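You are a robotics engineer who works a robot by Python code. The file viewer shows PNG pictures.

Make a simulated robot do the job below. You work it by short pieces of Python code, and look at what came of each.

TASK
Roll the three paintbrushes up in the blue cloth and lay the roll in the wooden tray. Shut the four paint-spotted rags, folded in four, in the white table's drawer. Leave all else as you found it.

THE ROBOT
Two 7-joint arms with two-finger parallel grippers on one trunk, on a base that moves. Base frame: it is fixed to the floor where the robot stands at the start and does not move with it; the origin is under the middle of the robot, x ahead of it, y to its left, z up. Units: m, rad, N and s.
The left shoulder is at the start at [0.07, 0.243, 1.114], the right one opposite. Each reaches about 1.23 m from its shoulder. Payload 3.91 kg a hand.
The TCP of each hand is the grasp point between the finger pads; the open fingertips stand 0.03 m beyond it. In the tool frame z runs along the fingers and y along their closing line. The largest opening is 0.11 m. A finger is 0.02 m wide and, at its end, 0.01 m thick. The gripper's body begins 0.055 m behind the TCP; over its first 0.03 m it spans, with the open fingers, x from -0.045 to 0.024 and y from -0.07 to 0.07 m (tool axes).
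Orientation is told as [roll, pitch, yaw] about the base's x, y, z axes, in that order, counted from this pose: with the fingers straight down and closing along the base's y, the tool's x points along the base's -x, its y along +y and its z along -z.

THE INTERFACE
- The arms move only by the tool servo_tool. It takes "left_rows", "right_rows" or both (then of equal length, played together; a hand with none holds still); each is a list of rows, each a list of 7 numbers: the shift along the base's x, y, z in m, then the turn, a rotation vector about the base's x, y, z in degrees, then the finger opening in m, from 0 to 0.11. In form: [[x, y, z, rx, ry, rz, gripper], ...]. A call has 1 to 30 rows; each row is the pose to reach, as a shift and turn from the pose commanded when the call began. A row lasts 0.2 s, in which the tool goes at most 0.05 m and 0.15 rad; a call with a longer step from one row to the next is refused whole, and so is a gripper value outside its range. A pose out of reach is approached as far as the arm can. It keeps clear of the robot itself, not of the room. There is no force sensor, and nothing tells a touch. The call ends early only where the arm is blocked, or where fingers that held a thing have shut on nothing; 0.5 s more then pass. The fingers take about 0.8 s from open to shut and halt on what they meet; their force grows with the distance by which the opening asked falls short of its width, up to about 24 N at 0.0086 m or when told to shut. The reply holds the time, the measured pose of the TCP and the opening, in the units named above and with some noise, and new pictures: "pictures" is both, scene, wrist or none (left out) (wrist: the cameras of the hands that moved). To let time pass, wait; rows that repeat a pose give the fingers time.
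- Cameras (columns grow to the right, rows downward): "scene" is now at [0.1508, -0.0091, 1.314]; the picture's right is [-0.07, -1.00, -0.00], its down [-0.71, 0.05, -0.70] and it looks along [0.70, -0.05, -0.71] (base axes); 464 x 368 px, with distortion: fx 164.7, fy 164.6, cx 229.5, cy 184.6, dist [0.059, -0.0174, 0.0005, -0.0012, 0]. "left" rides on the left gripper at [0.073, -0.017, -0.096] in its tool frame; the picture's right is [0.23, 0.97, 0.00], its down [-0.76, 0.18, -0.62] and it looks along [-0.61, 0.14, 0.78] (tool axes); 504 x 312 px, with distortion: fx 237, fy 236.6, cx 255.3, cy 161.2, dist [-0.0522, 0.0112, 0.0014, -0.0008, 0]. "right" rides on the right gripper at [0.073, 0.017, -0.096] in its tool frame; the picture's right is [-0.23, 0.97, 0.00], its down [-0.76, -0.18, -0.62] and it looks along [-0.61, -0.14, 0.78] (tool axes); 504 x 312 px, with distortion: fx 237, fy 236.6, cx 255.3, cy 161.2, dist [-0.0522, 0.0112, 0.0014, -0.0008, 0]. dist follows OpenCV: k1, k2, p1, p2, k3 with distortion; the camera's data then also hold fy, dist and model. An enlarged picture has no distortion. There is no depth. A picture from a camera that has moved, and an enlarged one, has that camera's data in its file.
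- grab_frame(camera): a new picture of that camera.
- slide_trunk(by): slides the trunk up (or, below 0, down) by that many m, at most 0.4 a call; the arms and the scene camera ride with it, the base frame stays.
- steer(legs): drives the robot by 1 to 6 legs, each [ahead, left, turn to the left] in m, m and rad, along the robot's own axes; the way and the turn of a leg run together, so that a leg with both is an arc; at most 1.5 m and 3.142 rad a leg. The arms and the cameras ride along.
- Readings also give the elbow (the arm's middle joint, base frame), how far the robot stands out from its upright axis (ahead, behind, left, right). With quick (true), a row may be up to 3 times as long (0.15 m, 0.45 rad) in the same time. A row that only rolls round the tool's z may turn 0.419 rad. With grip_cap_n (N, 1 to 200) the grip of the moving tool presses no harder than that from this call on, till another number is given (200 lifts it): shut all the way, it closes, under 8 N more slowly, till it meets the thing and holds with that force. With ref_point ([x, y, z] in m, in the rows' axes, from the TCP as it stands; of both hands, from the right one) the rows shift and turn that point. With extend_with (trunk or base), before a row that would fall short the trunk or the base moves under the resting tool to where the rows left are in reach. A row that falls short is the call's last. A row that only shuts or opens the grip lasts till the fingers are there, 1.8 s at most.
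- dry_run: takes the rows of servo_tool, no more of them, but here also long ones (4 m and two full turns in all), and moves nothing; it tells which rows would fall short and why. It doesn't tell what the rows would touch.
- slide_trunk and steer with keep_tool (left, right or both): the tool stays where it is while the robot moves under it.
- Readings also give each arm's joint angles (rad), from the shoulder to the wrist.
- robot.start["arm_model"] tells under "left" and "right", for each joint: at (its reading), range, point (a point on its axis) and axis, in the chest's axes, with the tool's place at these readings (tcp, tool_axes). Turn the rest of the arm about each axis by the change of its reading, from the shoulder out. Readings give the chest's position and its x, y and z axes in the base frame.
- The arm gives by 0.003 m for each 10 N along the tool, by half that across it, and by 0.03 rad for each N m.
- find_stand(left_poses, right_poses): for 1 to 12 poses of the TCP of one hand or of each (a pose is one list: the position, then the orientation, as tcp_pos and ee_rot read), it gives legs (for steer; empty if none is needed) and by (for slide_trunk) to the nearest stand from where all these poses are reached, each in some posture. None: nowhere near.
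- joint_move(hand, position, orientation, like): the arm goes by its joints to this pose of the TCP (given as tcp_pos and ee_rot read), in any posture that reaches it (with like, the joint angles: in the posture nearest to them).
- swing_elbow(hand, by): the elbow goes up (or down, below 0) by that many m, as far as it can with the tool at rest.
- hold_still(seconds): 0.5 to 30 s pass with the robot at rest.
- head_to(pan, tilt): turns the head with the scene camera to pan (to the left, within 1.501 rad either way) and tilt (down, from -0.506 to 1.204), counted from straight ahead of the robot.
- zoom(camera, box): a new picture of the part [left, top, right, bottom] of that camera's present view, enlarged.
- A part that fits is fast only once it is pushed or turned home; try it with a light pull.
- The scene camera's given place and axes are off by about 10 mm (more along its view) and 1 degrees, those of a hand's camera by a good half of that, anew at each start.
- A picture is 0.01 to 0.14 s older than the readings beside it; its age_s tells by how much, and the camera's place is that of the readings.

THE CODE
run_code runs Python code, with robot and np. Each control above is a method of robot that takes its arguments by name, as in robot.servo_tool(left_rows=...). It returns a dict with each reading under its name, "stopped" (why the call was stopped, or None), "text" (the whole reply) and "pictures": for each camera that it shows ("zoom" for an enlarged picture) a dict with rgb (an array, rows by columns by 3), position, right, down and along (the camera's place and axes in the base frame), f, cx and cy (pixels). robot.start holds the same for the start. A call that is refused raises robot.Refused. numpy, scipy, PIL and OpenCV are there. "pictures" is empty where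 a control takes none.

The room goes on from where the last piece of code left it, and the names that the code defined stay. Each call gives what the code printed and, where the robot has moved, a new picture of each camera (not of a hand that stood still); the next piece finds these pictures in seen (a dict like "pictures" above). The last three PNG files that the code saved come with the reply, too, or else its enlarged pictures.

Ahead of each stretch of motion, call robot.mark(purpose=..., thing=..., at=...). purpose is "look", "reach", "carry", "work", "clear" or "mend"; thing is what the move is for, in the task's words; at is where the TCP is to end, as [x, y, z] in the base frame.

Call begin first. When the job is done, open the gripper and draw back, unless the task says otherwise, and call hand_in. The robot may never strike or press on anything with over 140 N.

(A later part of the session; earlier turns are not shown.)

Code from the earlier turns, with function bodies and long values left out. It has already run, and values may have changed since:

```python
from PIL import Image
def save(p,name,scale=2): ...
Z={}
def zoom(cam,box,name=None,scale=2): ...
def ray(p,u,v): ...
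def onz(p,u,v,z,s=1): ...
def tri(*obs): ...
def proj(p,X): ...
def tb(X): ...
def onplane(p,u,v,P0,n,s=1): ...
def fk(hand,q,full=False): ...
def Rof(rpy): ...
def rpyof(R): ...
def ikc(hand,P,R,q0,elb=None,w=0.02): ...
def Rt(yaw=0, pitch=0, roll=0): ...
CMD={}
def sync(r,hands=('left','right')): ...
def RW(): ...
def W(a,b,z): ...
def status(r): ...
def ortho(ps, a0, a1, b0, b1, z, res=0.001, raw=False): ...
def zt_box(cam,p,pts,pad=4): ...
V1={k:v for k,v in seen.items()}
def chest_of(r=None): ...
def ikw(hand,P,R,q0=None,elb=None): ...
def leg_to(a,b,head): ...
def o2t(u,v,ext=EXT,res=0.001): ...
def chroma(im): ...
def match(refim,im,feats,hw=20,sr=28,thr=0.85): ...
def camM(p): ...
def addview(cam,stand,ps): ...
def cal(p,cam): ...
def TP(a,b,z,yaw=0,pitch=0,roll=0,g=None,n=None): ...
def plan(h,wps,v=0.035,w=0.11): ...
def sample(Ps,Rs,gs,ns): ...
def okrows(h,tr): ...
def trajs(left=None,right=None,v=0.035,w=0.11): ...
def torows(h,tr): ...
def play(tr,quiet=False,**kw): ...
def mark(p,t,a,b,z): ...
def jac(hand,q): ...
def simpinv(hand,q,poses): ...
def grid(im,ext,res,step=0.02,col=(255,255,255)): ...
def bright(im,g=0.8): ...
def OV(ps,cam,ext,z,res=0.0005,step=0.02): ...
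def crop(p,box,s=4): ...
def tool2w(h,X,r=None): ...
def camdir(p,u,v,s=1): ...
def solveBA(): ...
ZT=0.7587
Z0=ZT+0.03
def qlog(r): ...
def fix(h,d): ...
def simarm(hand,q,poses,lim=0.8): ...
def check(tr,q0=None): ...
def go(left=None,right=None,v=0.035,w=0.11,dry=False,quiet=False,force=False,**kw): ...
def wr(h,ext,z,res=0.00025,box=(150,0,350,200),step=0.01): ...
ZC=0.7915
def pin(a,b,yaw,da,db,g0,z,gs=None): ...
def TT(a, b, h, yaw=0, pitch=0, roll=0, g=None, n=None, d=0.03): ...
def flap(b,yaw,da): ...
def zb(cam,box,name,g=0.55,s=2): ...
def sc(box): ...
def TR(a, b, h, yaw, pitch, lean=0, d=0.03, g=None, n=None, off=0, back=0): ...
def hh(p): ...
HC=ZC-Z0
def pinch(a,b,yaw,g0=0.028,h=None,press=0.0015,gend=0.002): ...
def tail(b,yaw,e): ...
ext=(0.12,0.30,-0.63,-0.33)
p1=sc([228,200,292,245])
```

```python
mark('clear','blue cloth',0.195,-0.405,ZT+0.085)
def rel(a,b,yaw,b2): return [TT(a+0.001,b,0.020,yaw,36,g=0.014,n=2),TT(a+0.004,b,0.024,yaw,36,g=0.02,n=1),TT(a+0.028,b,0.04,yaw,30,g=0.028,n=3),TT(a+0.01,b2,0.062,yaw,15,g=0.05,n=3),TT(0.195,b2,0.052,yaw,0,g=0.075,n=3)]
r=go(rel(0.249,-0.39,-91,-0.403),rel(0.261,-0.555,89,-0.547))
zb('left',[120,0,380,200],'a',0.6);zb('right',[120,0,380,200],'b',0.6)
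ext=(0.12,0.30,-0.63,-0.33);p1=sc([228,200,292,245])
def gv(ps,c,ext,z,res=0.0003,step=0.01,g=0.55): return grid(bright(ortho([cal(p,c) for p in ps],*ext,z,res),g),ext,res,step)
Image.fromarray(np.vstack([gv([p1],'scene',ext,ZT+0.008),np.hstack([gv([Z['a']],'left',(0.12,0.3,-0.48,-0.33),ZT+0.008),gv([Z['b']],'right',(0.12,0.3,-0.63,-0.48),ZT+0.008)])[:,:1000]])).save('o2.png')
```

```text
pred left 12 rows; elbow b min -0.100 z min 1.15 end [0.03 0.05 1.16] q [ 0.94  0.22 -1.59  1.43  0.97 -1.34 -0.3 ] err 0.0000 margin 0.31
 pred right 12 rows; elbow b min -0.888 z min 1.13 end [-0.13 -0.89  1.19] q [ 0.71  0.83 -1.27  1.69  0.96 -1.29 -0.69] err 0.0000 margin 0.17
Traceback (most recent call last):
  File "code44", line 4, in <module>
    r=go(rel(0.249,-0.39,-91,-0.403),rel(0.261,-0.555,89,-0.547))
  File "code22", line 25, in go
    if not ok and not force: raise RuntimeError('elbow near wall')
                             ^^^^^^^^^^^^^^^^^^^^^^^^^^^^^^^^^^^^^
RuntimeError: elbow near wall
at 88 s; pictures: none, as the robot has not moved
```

```python
def rel(a,b,yaw,b2): return [TT(a+0.001,b,0.020,yaw,36,g=0.014,n=2),TT(a+0.004,b,0.024,yaw,36,g=0.02,n=1),TT(a+0.028,b,0.038,yaw,28,g=0.028,n=3),TT(a+0.025,b2,0.046,yaw,8,g=0.05,n=3)]
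r=go(rel(0.249,-0.39,-91,-0.40),rel(0.261,-0.555,89,-0.547))
r=robot.swing_elbow(hand='right',by=-0.12);status(r)
r=go([TT(0.198,-0.403,0.046,-91,0,g=0.075,n=4)],[TT(0.198,-0.547,0.046,89,0,g=0.075,n=4)])
zb('left',[120,0,380,200],'a',0.6);zb('right',[120,0,380,200],'b',0.6)
ext=(0.12,0.30,-0.63,-0.33);p1=sc([228,200,292,245])
def gv(ps,c,ext,z,res=0.0003,step=0.01,g=0.55): return grid(bright(ortho([cal(p,c) for p in ps],*ext,z,res),g),ext,res,step)
def hs(*ims):
    H=max(i.shape[0] for i in ims);return np.hstack([np.pad(i,((0,H-i.shape[0]),(0,0),(0,0))) for i in ims])
def vs(*ims):
    Wd=max(i.shape[1] for i in ims);return np.vstack([np.pad(i,((0,0),(0,Wd-i.shape[1]),(0,0))) for i in ims])
def sv(im,n='o.png'): Image.fromarray(im).save(n)
sv(vs(gv([p1],'scene',ext,ZT+0.008),hs(gv([Z['a']],'left',(0.12,0.3,-0.48,-0.33),ZT+0.008),gv([Z['b']],'right',(0.12,0.3,-0.63,-0.48),ZT+0.008))))
```

```text
pred left 9 rows; elbow b min -0.100 z min 1.15 end [ 0.04 -0.    1.17] q [ 0.96  0.12 -1.51  1.12  1.14 -1.37 -0.56] err 0.0000 margin 0.31
 pred right 9 rows; elbow b min -0.822 z min 1.13 end [-0.07 -0.82  1.18] q [ 0.8   0.67 -1.23  1.37  1.1  -1.4  -0.89] err 0.0000 margin 0.17
t 89.9 stopped None
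left tb [ 0.2776 -0.3997  0.8344] dev [-0.6  0.3 -0. ] rdev [-0.1  0.  -0.2] g 0.0504 elb [0.01 0.   1.14] q [ 0.87  0.12 -1.34  1.15  1.   -1.46 -0.6 ]
right tb [ 0.2906 -0.5471  0.8344] dev [ 0.4 -0.1 -0. ] rdev [-0.   0.1  0.2] g 0.0498 elb [-0.11 -0.8   1.12] q [ 0.64  0.61 -0.94  1.39  0.93 -1.54 -0.96]
chest [0.2428, -0.1644, 1.4823] out [0.85, 0.27, 0.36, 0.63]
t 91.5 stopped None
left tb [ 0.2779 -0.3998  0.8342] dev [-0.3  0.2 -0.2] rdev [-0.1  0.1 -0.2] g 0.0504 elb [ 0.01 -0.    1.14] q [ 0.87  0.12 -1.34  1.15  1.   -1.47 -0.6 ]
right tb [ 0.2901 -0.5466  0.8339] dev [-0.   0.4 -0.5] rdev [0.3 0.2 0.2] g 0.0498 elb [-0.18 -0.65  1.01] q [ 0.37  0.27 -0.28  1.39  0.38 -1.82 -1.32]
chest [0.2426, -0.1623, 1.482] out [0.85, 0.27, 0.36, 0.46]
 pred left 4 rows; elbow b min 0.008 z min 1.11 end [-0.01  0.04  1.11] q [ 0.81  0.2  -1.41  1.4   0.83 -1.44 -0.4 ] err 0.0000 margin 0.53
 pred right 4 rows; elbow b min -0.723 z min 1.00 end [-0.27 -0.72  1.  ] q [ 0.2   0.42 -0.38  1.67  0.47 -1.69 -1.16] err 0.0000 margin 0.22
t 93.5 stopped None
left tb [ 0.1965 -0.4023  0.835 ] dev [-1.5  0.7  0.3] rdev [ 0.1  0.3 -0.2] g 0.0748 elb [-0.02  0.05  1.12] q [ 0.8   0.21 -1.4   1.42  0.83 -1.45 -0.4 ]
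right tb [ 0.1965 -0.5468  0.8341] dev [-1.5  0.2 -0.6] rdev [-0.3  0.3  0.2] g 0.0744 elb [-0.29 -0.67  0.98] q [ 0.15  0.32 -0.26  1.68  0.34 -1.74 -1.27]
chest [0.2406, -0.1638, 1.4827] out [0.73, 0.27, 0.4, 0.49]
at 94 s; pictures: scene, right, left, a.png, b.png, o.png
```

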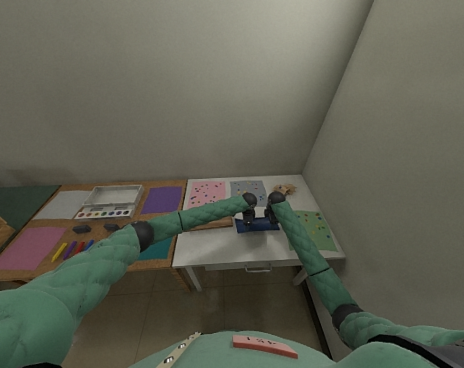

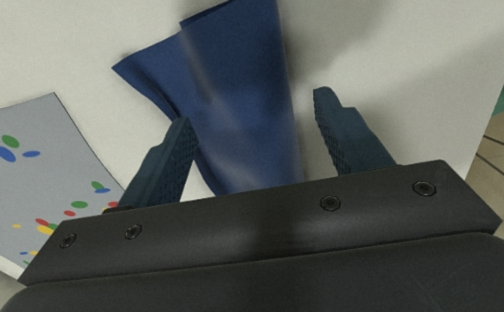

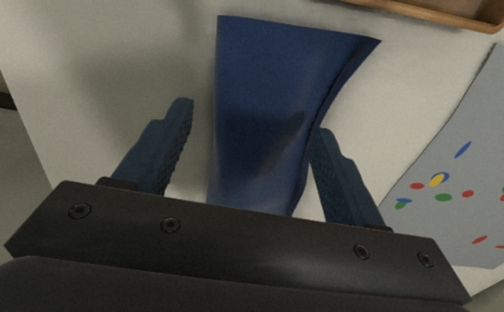

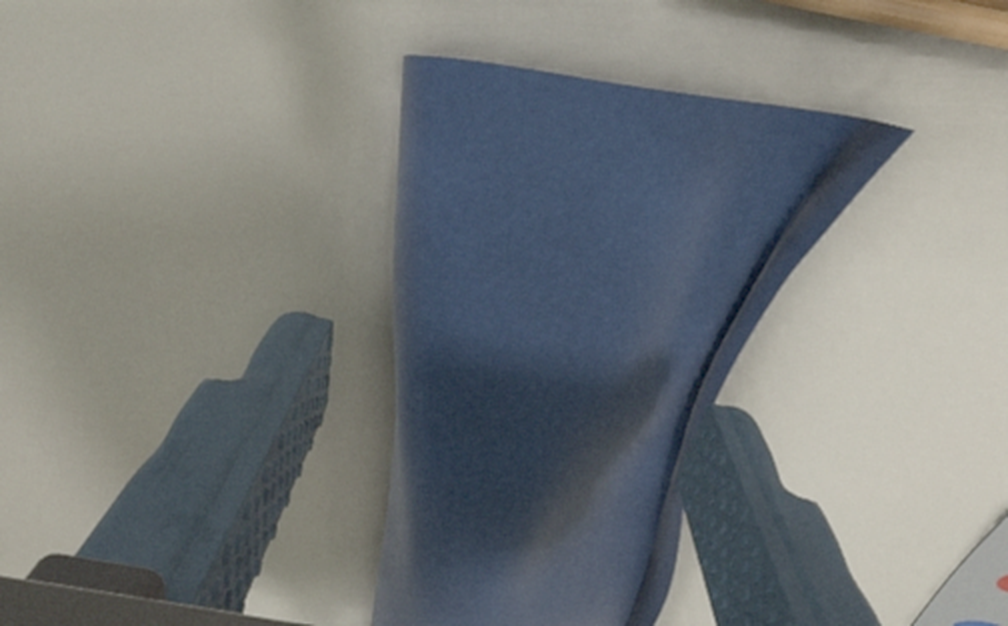

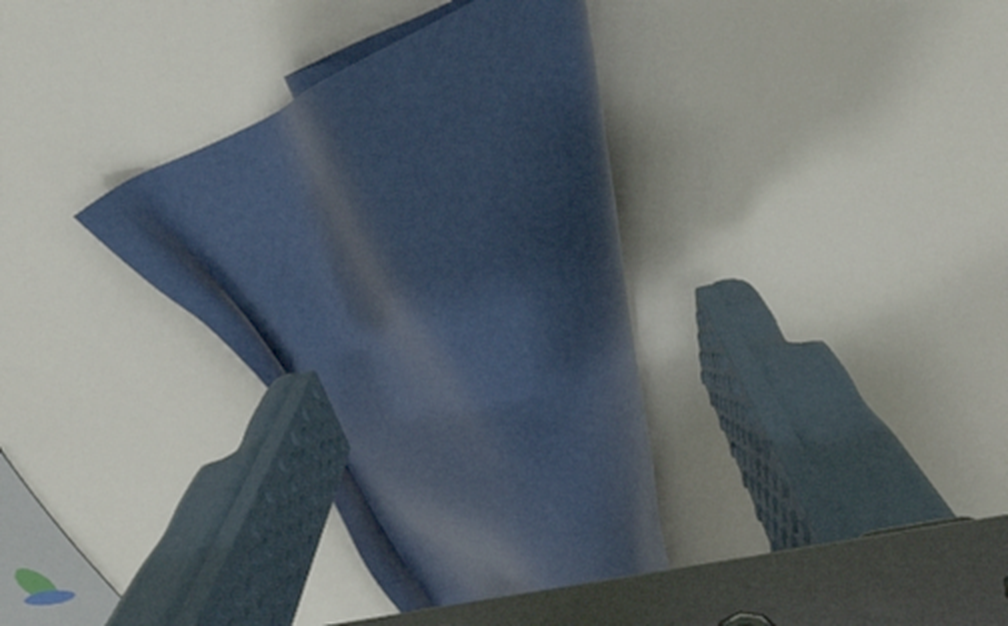

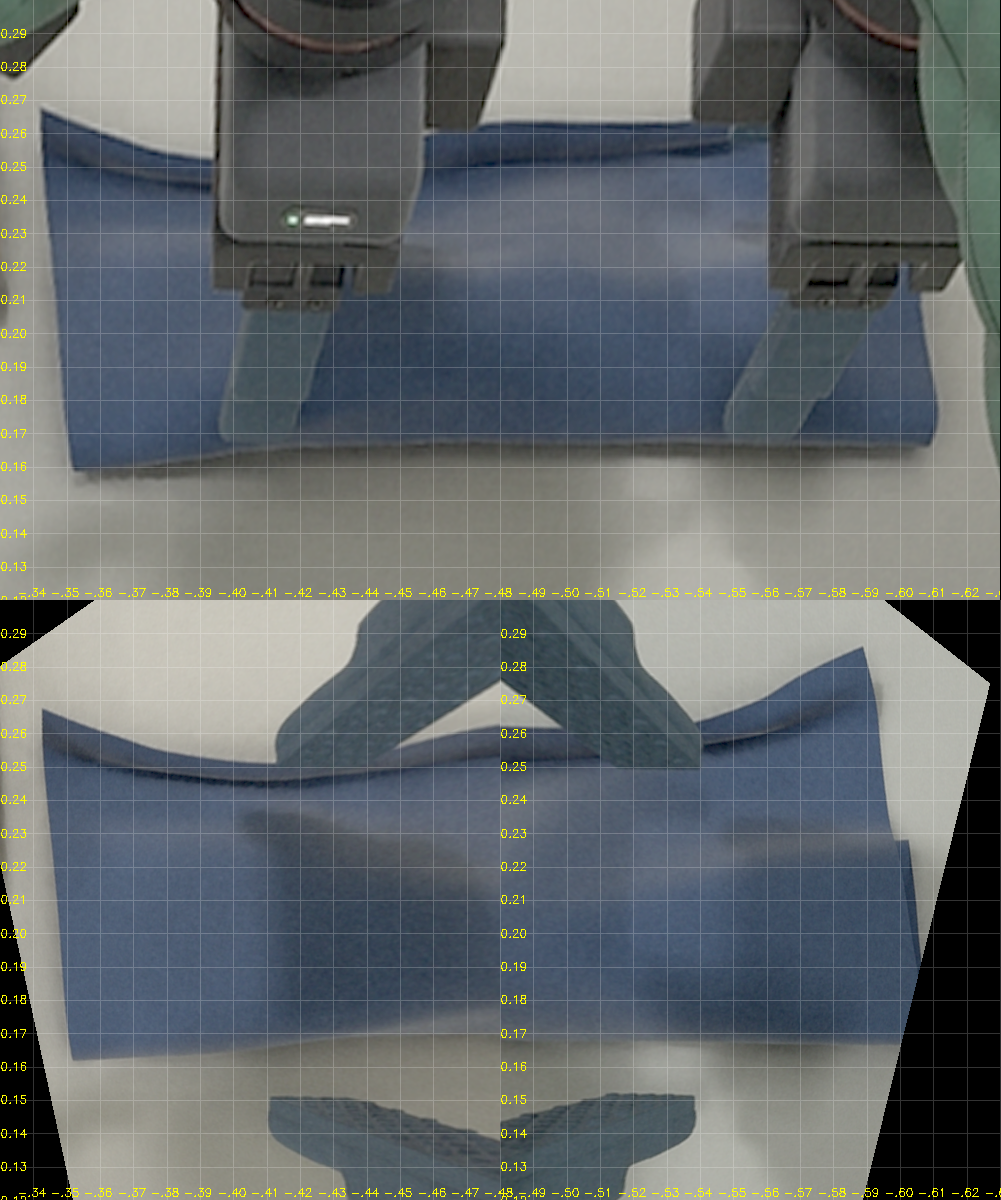

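```python
pt=sc([172,205,240,240]);pl=robot.grab_frame(camera='left')['pictures']['left']
ext=(0.17,0.35,-0.35,0.0)
sv(vs(gv([pt],'scene',ext,ZT+0.022,0.00035,g=0.7),gv([V1['left'],V1['l2'],V1['l1']],'left',ext,ZT+0.022,0.00035,g=0.7)),'o1.png')
ext=(0.17,0.30,-0.35,-0.25)
sv(hs(*[vs(gv([pt],'scene',ext,ZT+h,0.0003,g=0.7),gv([pl],'left',ext,ZT+h,0.0003,g=0.7)) for h in (0.018,0.022,0.026)]),'o2.png')
```

```text
at 94 s; pictures: o1.png, o2.png
```

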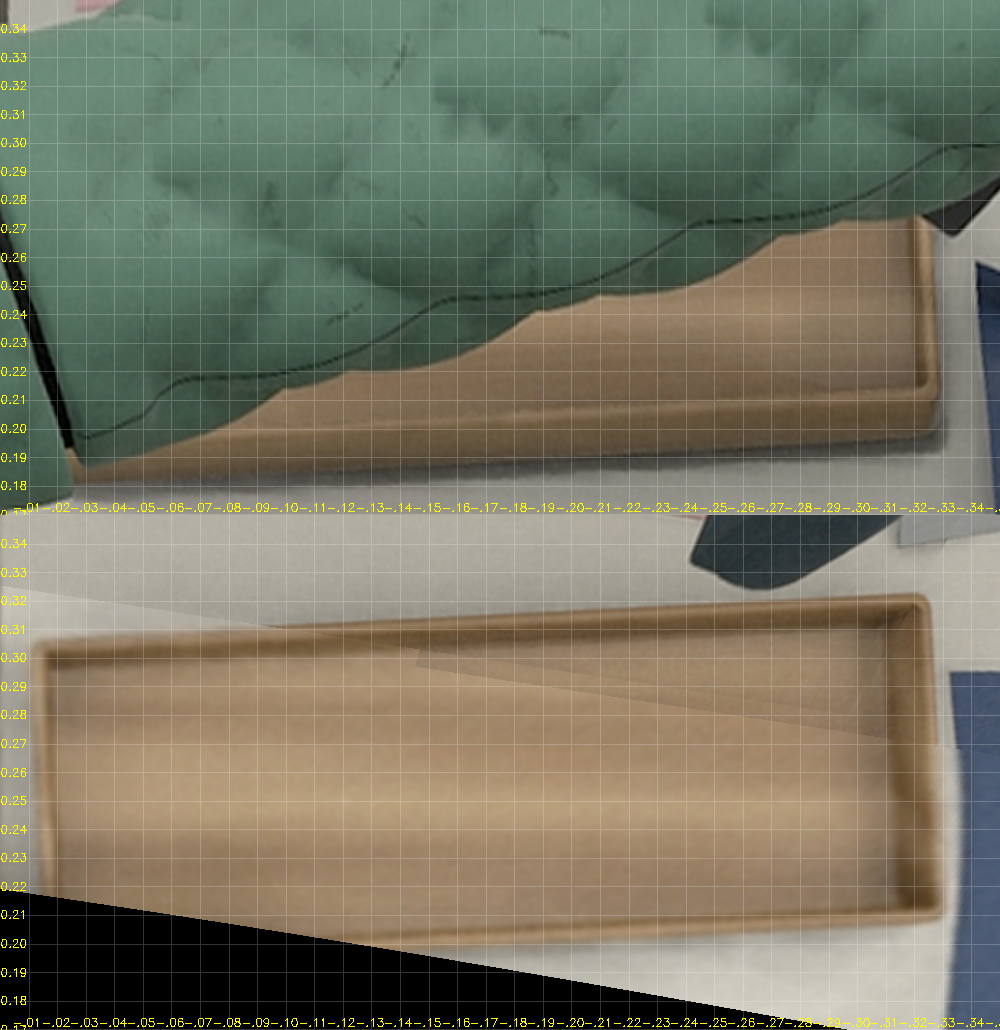

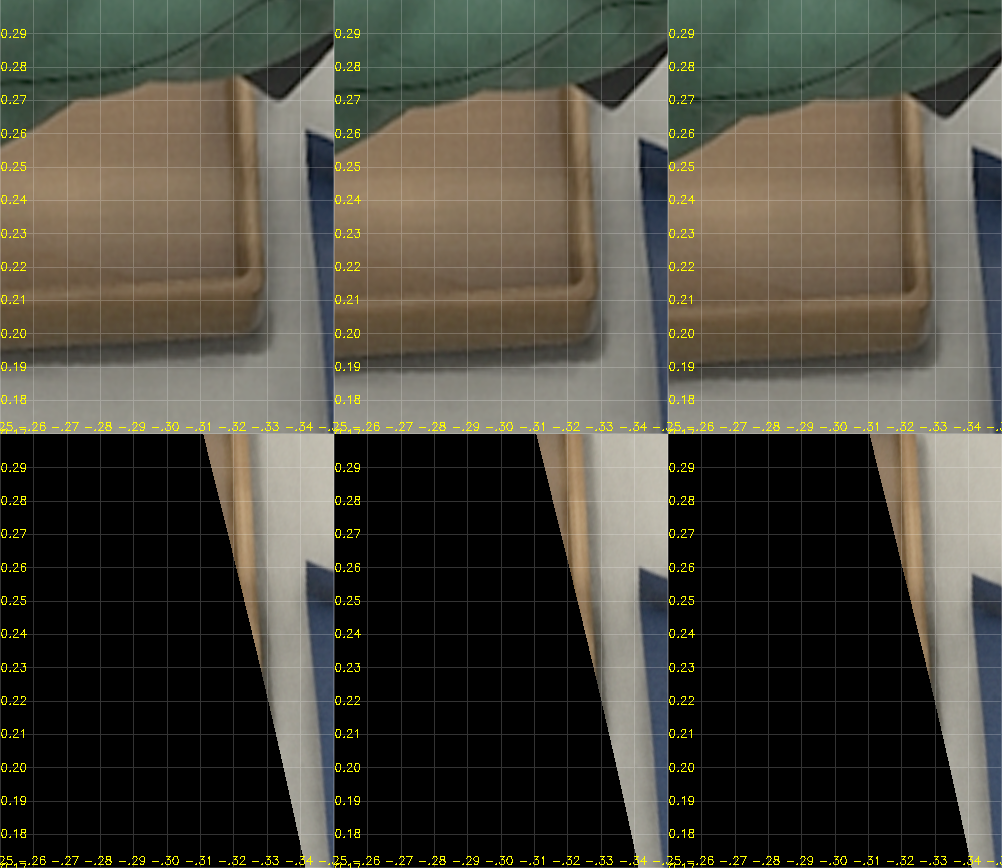

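```python
bl,br=-0.403,-0.547
mark('reach','roll',0.191,bl,ZC+0.0005)
r=go([TT(0.192,bl,0.02,-91,n=2),TT(0.192,bl,HC+0.0005,-91,n=3),TT(0.1915,bl,HC+0.0005,-91,g=0.052,n=1)],[TT(0.193,br,0.02,89,n=2),TT(0.193,br,HC+0.0005,89,n=3),TT(0.192,br,HC+0.0005,89,g=0.052,n=1)],grip_cap_n=7)
trc=trajs([TT(0.1915,bl,HC+0.0005,-91,g=0.02,n=1)],[TT(0.192,br,HC+0.0005,89,g=0.02,n=1)])
Lw=[TT(0.189,bl,0.02,-91,n=2),TT(0.175,bl+0.04,0.055,-90.5,n=2),TT(0.14,bl+0.22,0.06,-88,n=5),TT(0.131,-0.098,0.05,-87,n=3)]
Rw=[TT(0.190,br,0.02,89,n=2),TT(0.177,br+0.04,0.055,89.5,n=2),TT(0.146,br+0.22,0.06,92,n=5),TT(0.139,-0.242,0.05,93,n=3)]
import copy
sav=copy.deepcopy(CMD)
for h in trc: CMD[h]=list(trc[h][-1])
trm=trajs(Lw,Rw);ok=check(trm);CMD.update(sav)
assert ok
r=play(trc,quiet=True);print(r['left_grip_width'],r['right_grip_width'],r['clock'])
mark('carry','roll',0.131,-0.098,ZT+0.08)
r=play(trm,pictures='both')
for k in ('left','right'): save(dict(rgb=bright(r['pictures'][k]['rgb'],0.6)),k+'.png',2)
zb('scene',[175,205,245,260],'c',0.55)
```

```text
pred left 6 rows; elbow b min 0.032 z min 1.10 end [-0.03  0.03  1.1 ] q [ 0.77  0.18 -1.42  1.33  0.81 -1.38 -0.42] err 0.0000 margin 0.58
 pred right 6 rows; elbow b min -0.702 z min 0.98 end [-0.28 -0.7   0.99] q [ 0.17  0.38 -0.35  1.6   0.41 -1.63 -1.21] err 0.0000 margin 0.31
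t 96.3 stopped None
left tb [ 0.1901 -0.402   0.7928] dev [-1.4  1.   0.8] rdev [ 0.   0.3 -0.2] g 0.051 elb [-0.03  0.04  1.1 ] q [ 0.78  0.19 -1.43  1.36  0.81 -1.39 -0.41]
right tb [ 0.192  -0.5467  0.7915] dev [-0.   0.3 -0.5] rdev [0.1 0.1 0.2] g 0.0508 elb [-0.3  -0.67  0.98] q [ 0.14  0.31 -0.27  1.62  0.34 -1.66 -1.28]
chest [0.2406, -0.1638, 1.4823] out [0.72, 0.27, 0.39, 0.48]
 pred left 12 rows; elbow b min 0.035 z min 1.10 end [-0.12  0.31  1.17] q [ 0.72  0.74 -1.37  1.8   0.87 -1.34 -0.45] err 0.0000 margin 0.55
 pred right 12 rows; elbow b min -0.691 z min 0.98 end [-0.2  -0.61  0.99] q [ 0.35  0.24 -0.86  1.66  0.42 -1.71 -0.76] err 0.0000 margin 0.26
0.0422 0.0372 98.7
t 102.5 stopped None
left tb [ 0.13   -0.0972  0.8387] dev [-1.   0.8 -0. ] rdev [-0.4  0.2 -0.2] g 0.0424 elb [-0.13  0.31  1.17] q [ 0.71  0.74 -1.37  1.81  0.87 -1.34 -0.44]
right tb [ 0.1386 -0.2413  0.8384] dev [-0.4  0.7 -0.3] rdev [-0.2  0.3 -0. ] g 0.0364 elb [-0.29 -0.51  0.96] q [ 0.17  0.03 -0.55  1.67  0.11 -1.8  -1.05]
chest [0.237, -0.1579, 1.4827] out [0.68, 0.27, 0.67, 0.32]
at 104 s; pictures: scene, right, left, left.png, right.png, c.png
```

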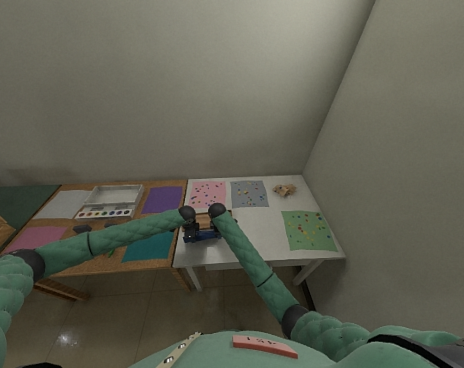

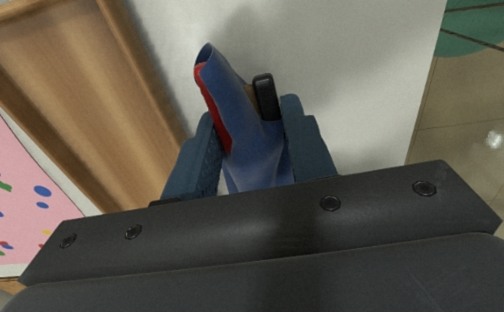

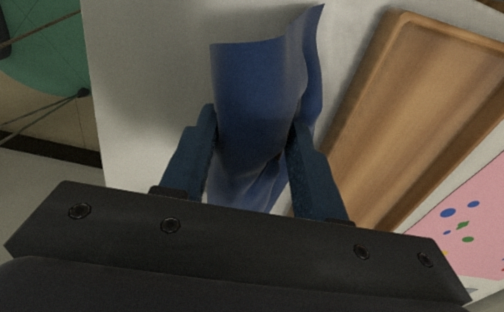

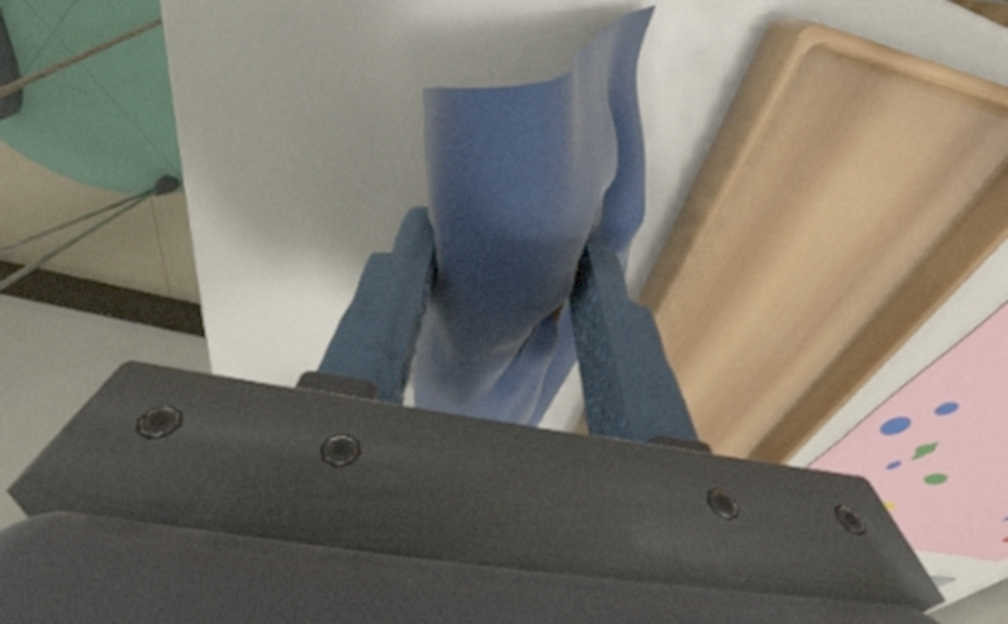

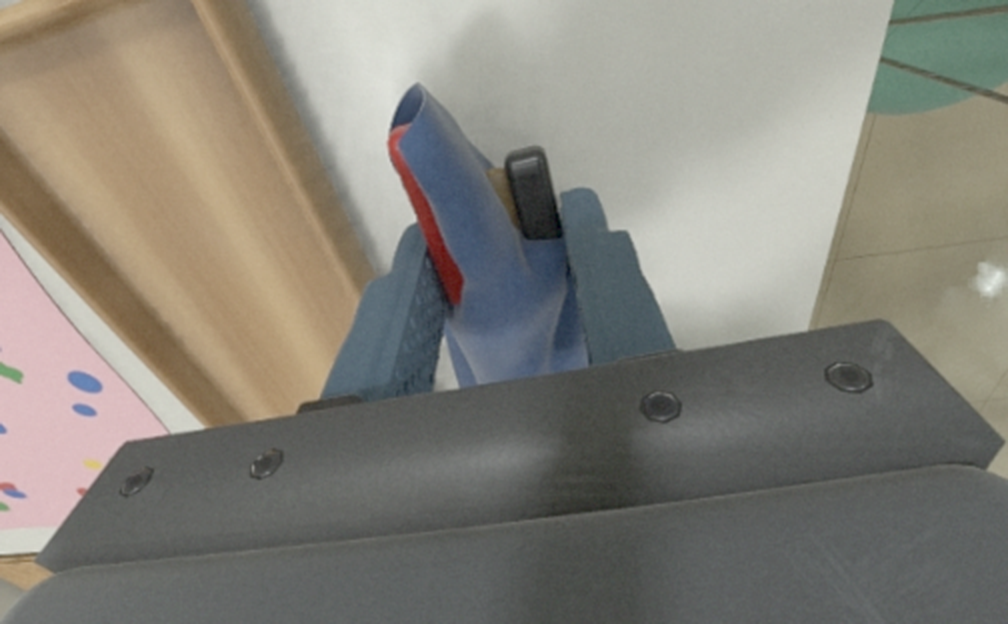

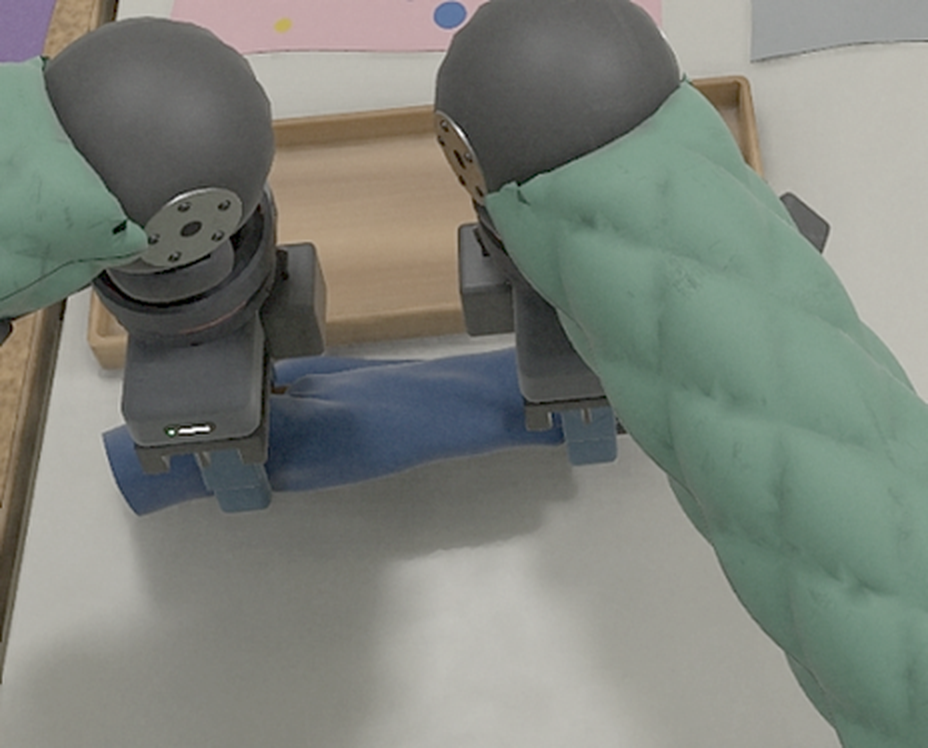

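```python
mark('carry','roll',0.254,-0.083,ZT+0.04)
def lay(b,yaw,e): return [TT(0.155+e,b,0.031,yaw,n=2),TT(0.236+e,b,0.028,yaw,n=3),TT(0.250+e,b,0.016,yaw,n=1),TT(0.257+e,b,0.0095,yaw,n=1),TT(0.257+e,b,0.0095,yaw,g=0.062,n=1),TT(0.257+e,b,0.03,yaw,g=0.065,n=2),TT(0.257+e,b,0.065,yaw,n=2)]
r=go(lay(-0.083,-87,-0.004),lay(-0.227,93,0.004),grip_cap_n=7)
zb('left',[120,0,380,200],'a',0.6);zb('right',[120,0,380,200],'b',0.6);zb('scene',[175,195,245,245],'c',0.55)
```

```text
pred left 12 rows; elbow b min 0.257 z min 1.16 end [-0.07  0.28  1.18] q [ 0.82  0.65 -1.33  1.56  0.98 -1.34 -0.62] err 0.0000 margin 0.67
 pred right 12 rows; elbow b min -0.511 z min 0.96 end [-0.15 -0.51  1.01] q [ 0.43  0.05 -0.64  1.39  0.29 -1.72 -1.  ] err 0.0000 margin 0.25
t 108.5 stopped None
left tb [ 0.2526 -0.082   0.8535] dev [-0.4  1.  -0.2] rdev [ 0.   0.  -0.2] g 0.065 elb [-0.08  0.28  1.18] q [ 0.82  0.66 -1.33  1.58  0.97 -1.34 -0.61]
right tb [ 0.2609 -0.227   0.8527] dev [-0.1 -0.  -1. ] rdev [-0.3  0.2 -0. ] g 0.0652 elb [-0.18 -0.48  0.99] q [ 0.38 -0.04 -0.52  1.42  0.15 -1.76 -1.09]
chest [0.2395, -0.1574, 1.4823] out [0.8, 0.27, 0.64, 0.31]
at 109 s; pictures: scene, right, left, a.png, b.png, c.png
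```

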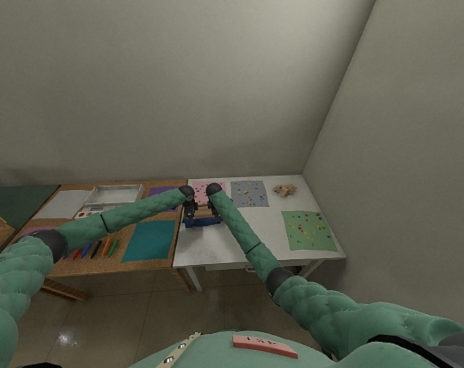

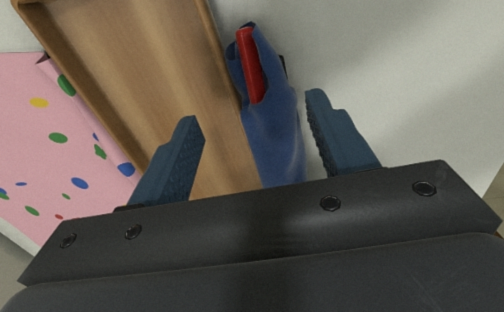

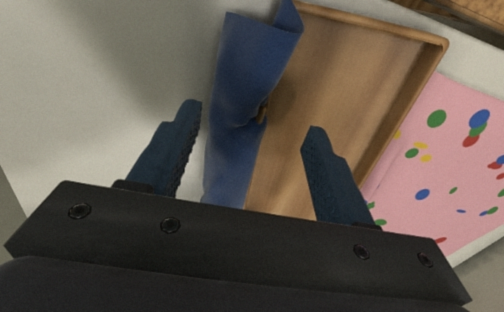

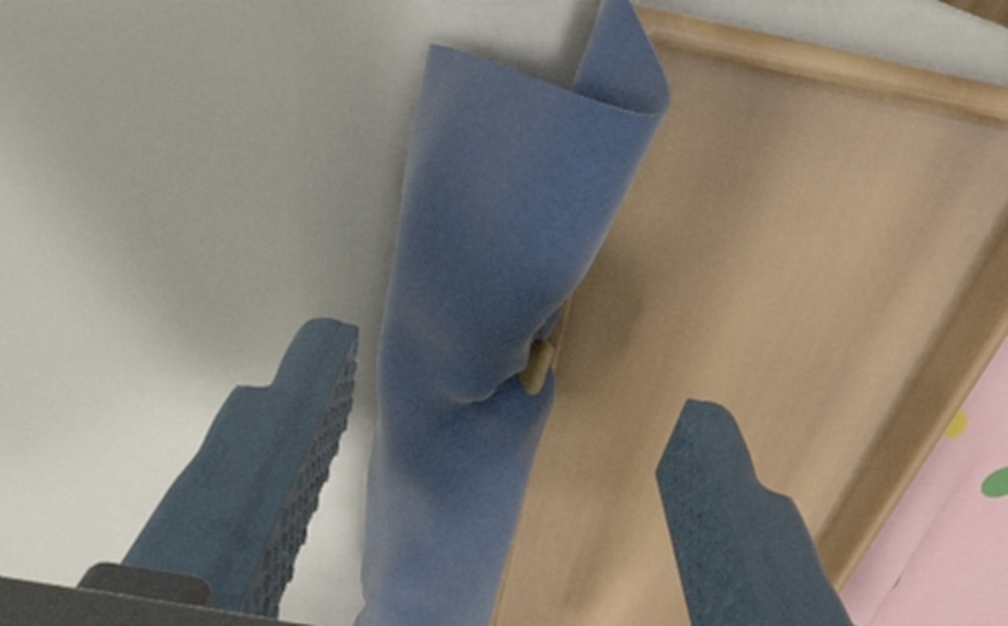

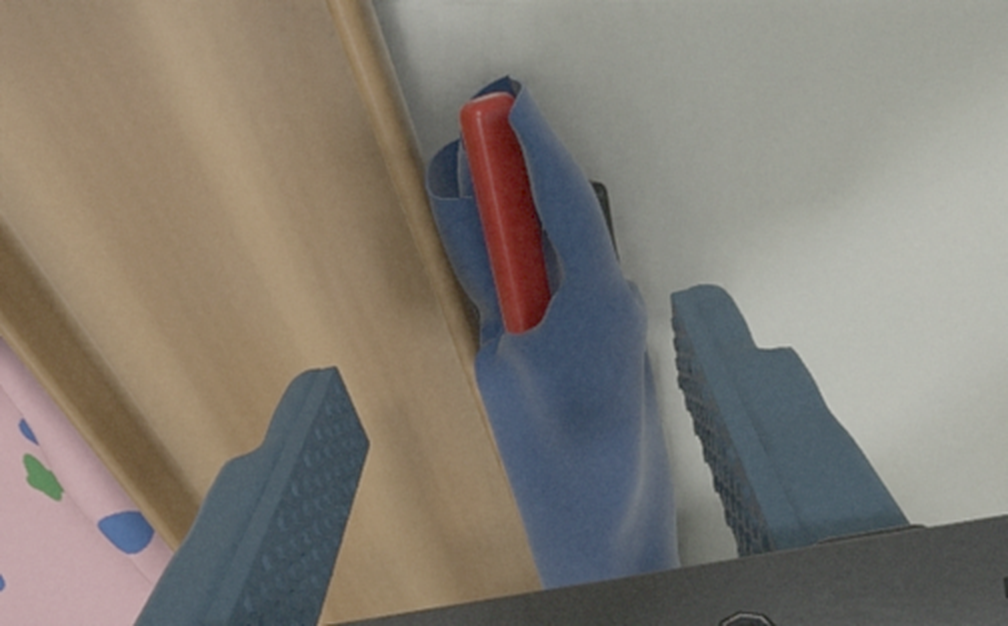

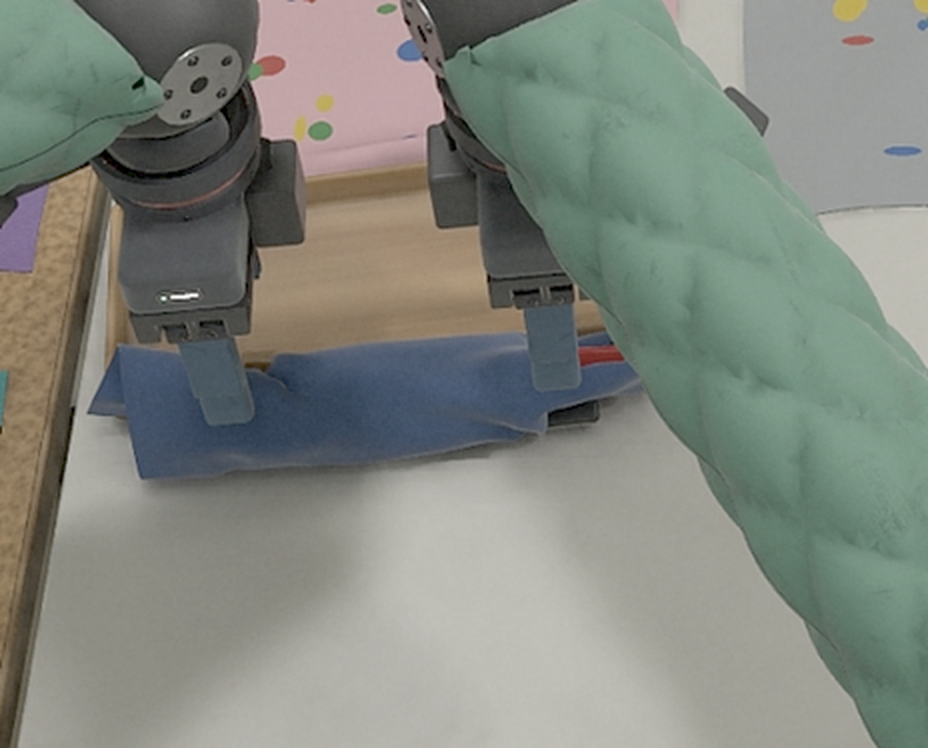

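```python
pl=robot.grab_frame(camera='left')['pictures']['left'];pr=robot.grab_frame(camera='right')['pictures']['right']
ext=(0.16,0.44,-0.36,0.02)
sv(vs(gv([Z['c']],'scene',ext,ZT+0.01,0.0004,0.02),gv([pr,Z['b']],'right',ext,ZT+0.01,0.0004,0.02)),'o1.png')
sv(gv([pl,Z['a']],'left',ext,ZT+0.01,0.0004,0.02),'o2.png')
zb('right',[215,10,325,130],'d',0.55)
```

```text
at 109 s; pictures: o1.png, o2.png, d.png
```

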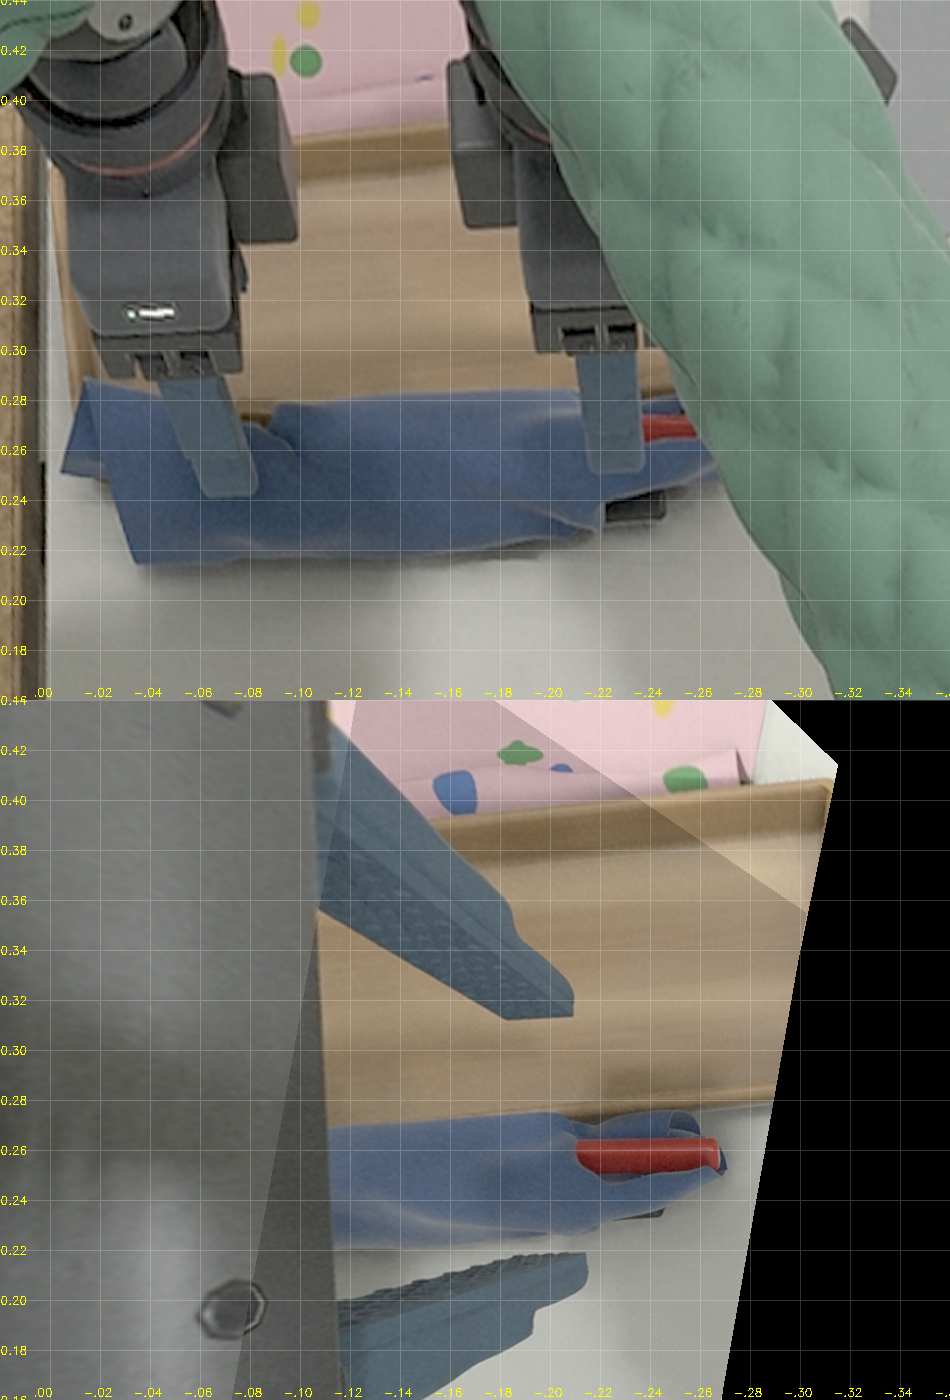

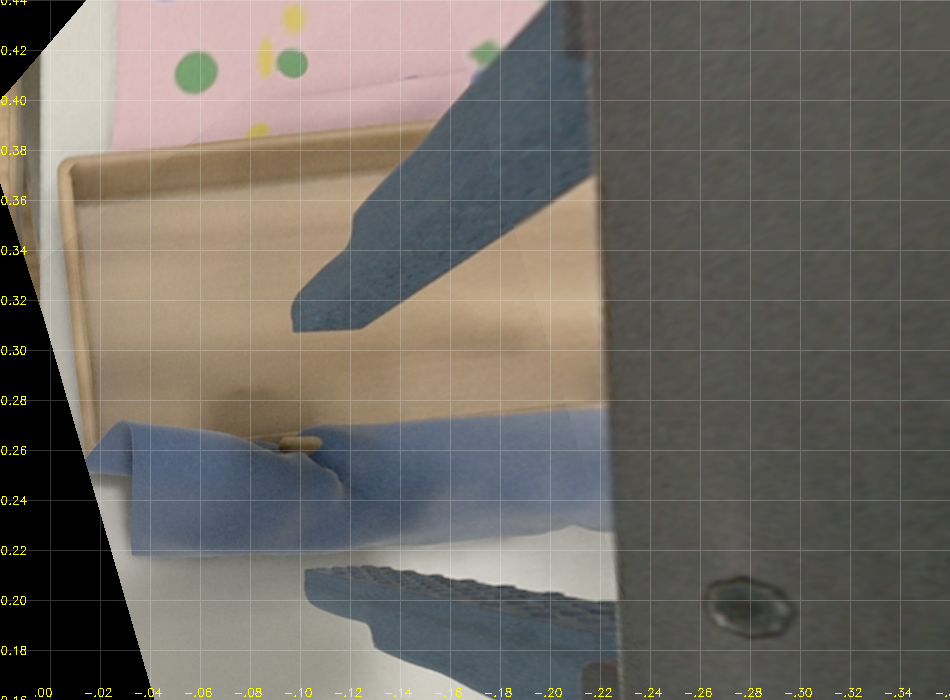

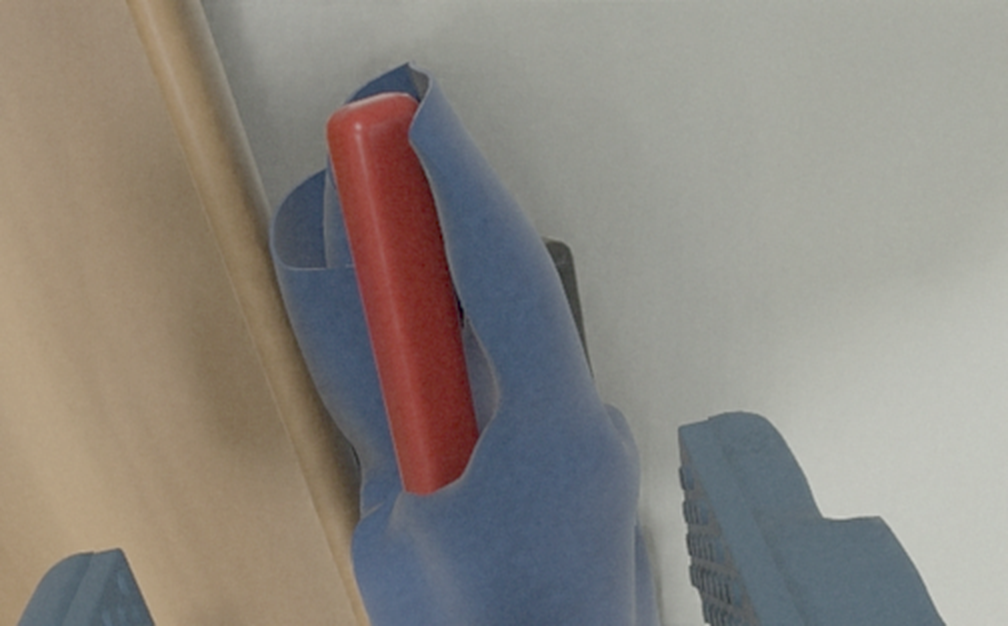

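```python
PA=Z['d'];PA2=Z['b']
mark('mend','red paintbrush',0.258,-0.25,ZT+0.072)
r=go([TT(0.238,-0.036,0.04,-90,g=0.0,n=4)],[TT(0.257,-0.25,0.042,90,g=0.02,n=4)],grip_cap_n=24)
zb('left',[170,30,340,180],'a',0.6);zb('right',[190,40,320,170],'b',0.55);zb('scene',[180,205,230,235],'c',0.55)
```

```text
pred left 4 rows; elbow b min 0.283 z min 1.18 end [-0.09  0.3   1.18] q [ 0.79  0.71 -1.34  1.56  0.98 -1.28 -0.71] err 0.0000 margin 0.68
 pred right 4 rows; elbow b min -0.509 z min 0.99 end [-0.17 -0.51  0.99] q [ 0.38  0.04 -0.57  1.39  0.24 -1.7  -1.01] err 0.0000 margin 0.28
t 109.9 stopped None
left tb [ 0.237  -0.0351  0.8284] dev [-1.   0.9 -0.3] rdev [-0.2  0.3 -0.1] g 0.0 elb [-0.1   0.3   1.19] q [ 0.78  0.72 -1.33  1.58  0.98 -1.28 -0.7 ]
right tb [ 0.2573 -0.2495  0.8299] dev [ 0.3  0.5 -0.8] rdev [-0.1 -0.   0. ] g 0.0198 elb [-0.19 -0.49  0.99] q [ 0.35 -0.02 -0.5   1.41  0.15 -1.72 -1.07]
chest [0.239, -0.1573, 1.4823] out [0.79, 0.27, 0.67, 0.32]
at 110 s; pictures: scene, right, left, a.png, b.png, c.png
```

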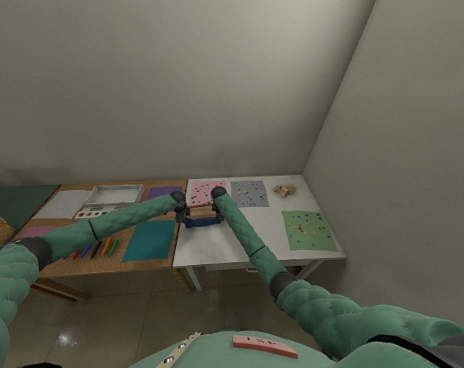

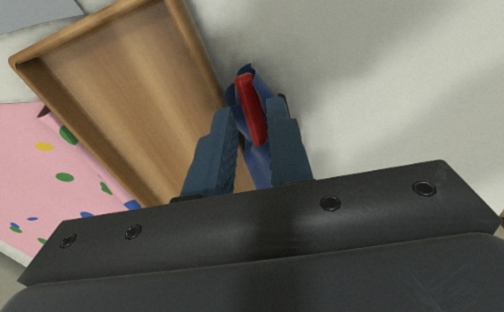

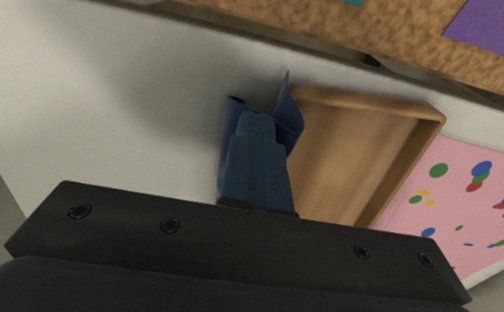

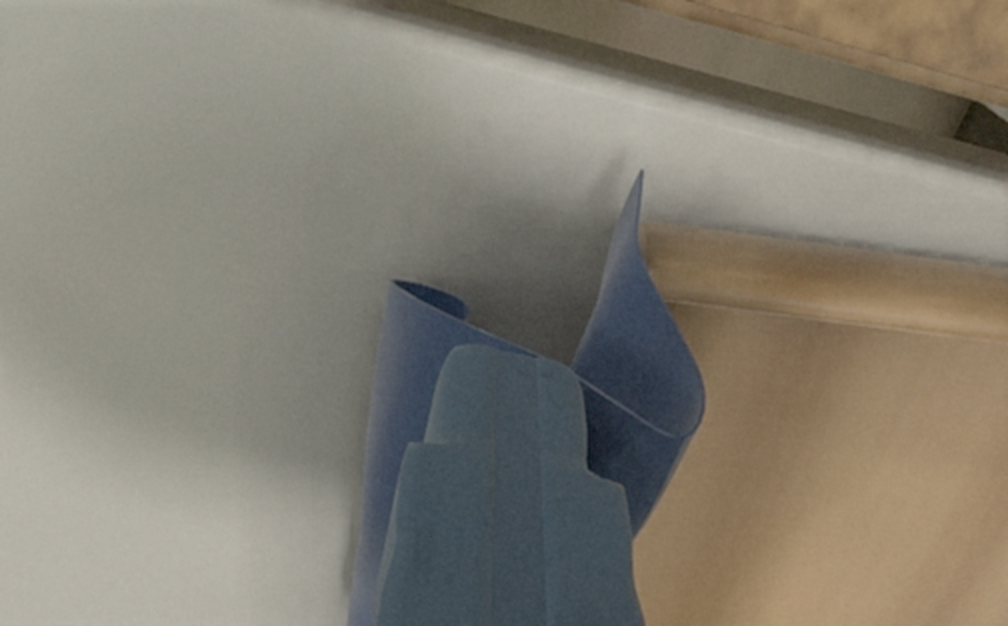

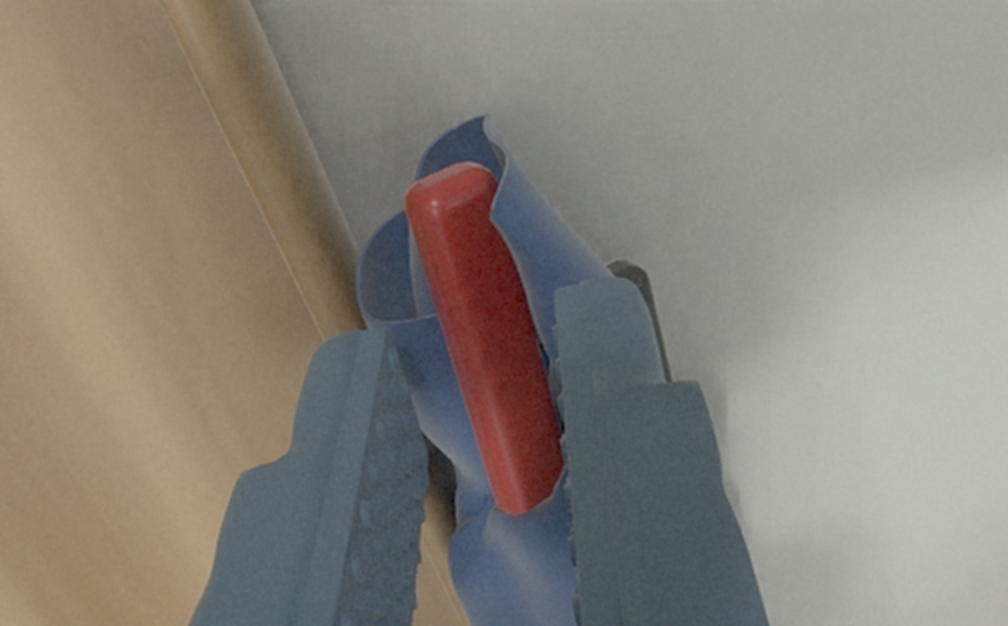

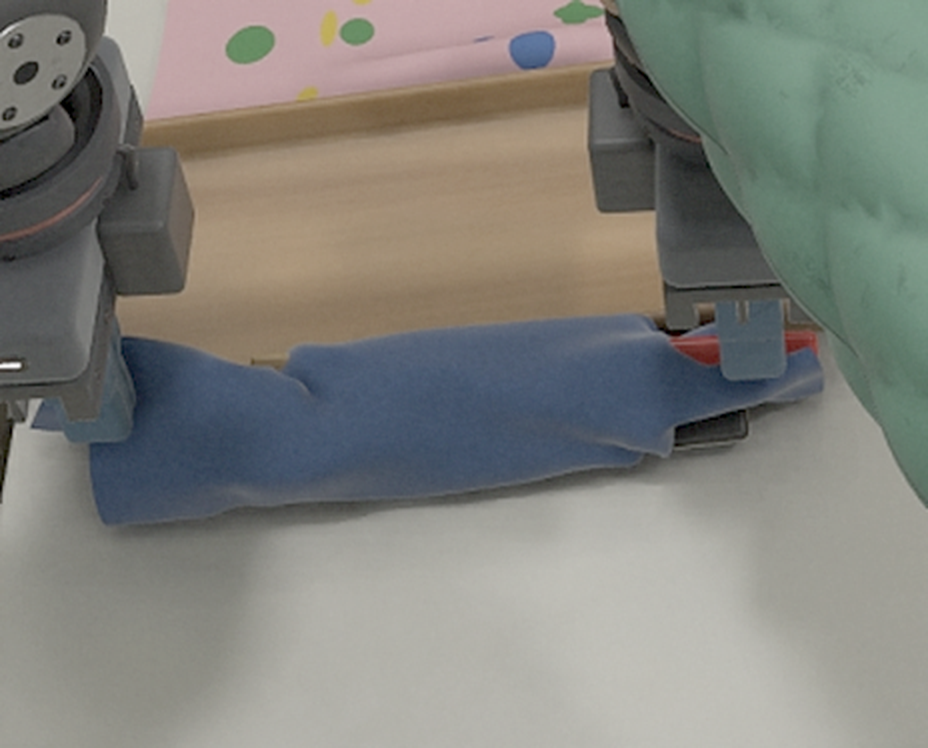

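```python
def T3(*obs):
    X,e=tri(*[(cal(p,c),u,v,2) for p,c,u,v in obs]);t=tb(X);t[2]-=ZT;return t,e
print('red end',T3((PA,'right',357,127),(Z['b'],'right',436,205)),T3((PA,'right',357,127),(Z['b'],'right',436,205),(Z['c'],'scene',812,335)))
print('red entry',T3((PA,'right',420,493),(Z['b'],'right',515,514)),T3((PA,'right',420,493),(Z['b'],'right',515,514),(Z['c'],'scene',670,338)))
print('black end',T3((PA,'right',562,241),(Z['b'],'right',632,262),(Z['c'],'scene',745,428)))
print('bristle',T3((Z['c'],'scene',252,362),(pl,'left',*((np.array(proj(cal(pl,'left'),W(0.262,-0.092,ZT+0.01))[0])+.5)*2-.5))))
```

```text
red end (array([ 0.2589, -0.2674,  0.029 ]), [0.0001, 0.0001]) (array([ 0.2584, -0.2684,  0.0314]), [0.0007, 0.0003, 0.001])
red entry (array([ 0.2594, -0.2195,  0.0312]), [0.0003, 0.0003]) (array([ 0.259 , -0.221 ,  0.0332]), [0.0007, 0.0002, 0.0007])
black end (array([ 0.2349, -0.2459,  0.0119]), [0.0006, 0.0009, 0.0005])
bristle (array([ 0.2582, -0.0818,  0.0323]), [0.0003, 0.0003])
at 110 s; pictures: none, as the robot has not moved
```

```python
fix('left',(-0.9,0.9,0));fix('right',(0,0.3,-0.5))
mark('mend','red paintbrush',0.2565,-0.239,ZT+0.0535)
r=go([TT(0.236,-0.040,0.02,-90,n=2),TT(0.236,-0.040,0.004,-90,n=3)],[TT(0.2565,-0.239,0.036,90,g=0.017,n=2),TT(0.2565,-0.239,0.0235,90,n=3)])
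zb('left',[170,30,340,180],'a',0.6);zb('right',[190,40,320,170],'b',0.55);zb('scene',[180,205,230,235],'c',0.55)
```

```text
pred left 5 rows; elbow b min 0.289 z min 1.17 end [-0.09  0.29  1.17] q [ 0.76  0.68 -1.35  1.5   0.96 -1.24 -0.72] err 0.0000 margin 0.74
 pred right 5 rows; elbow b min -0.501 z min 0.99 end [-0.17 -0.5   0.99] q [ 0.39  0.02 -0.58  1.35  0.23 -1.66 -1.  ] err 0.0000 margin 0.31
t 111.3 stopped None
left tb [ 0.2356 -0.0398  0.7932] dev [-0.4  0.2  0.5] rdev [-0.2  0.2 -0.1] g 0.0 elb [-0.1   0.29  1.17] q [ 0.76  0.69 -1.34  1.52  0.96 -1.24 -0.72]
right tb [ 0.2567 -0.2392  0.8148] dev [ 0.2 -0.2  2.6] rdev [-0.1 -0.1  0. ] g 0.0168 elb [-0.19 -0.48  0.99] q [ 0.35 -0.03 -0.51  1.37  0.14 -1.68 -1.06]
chest [0.2382, -0.158, 1.4825] out [0.79, 0.27, 0.66, 0.31]
at 114 s; pictures: scene, right, left, a.png, b.png, c.png
```

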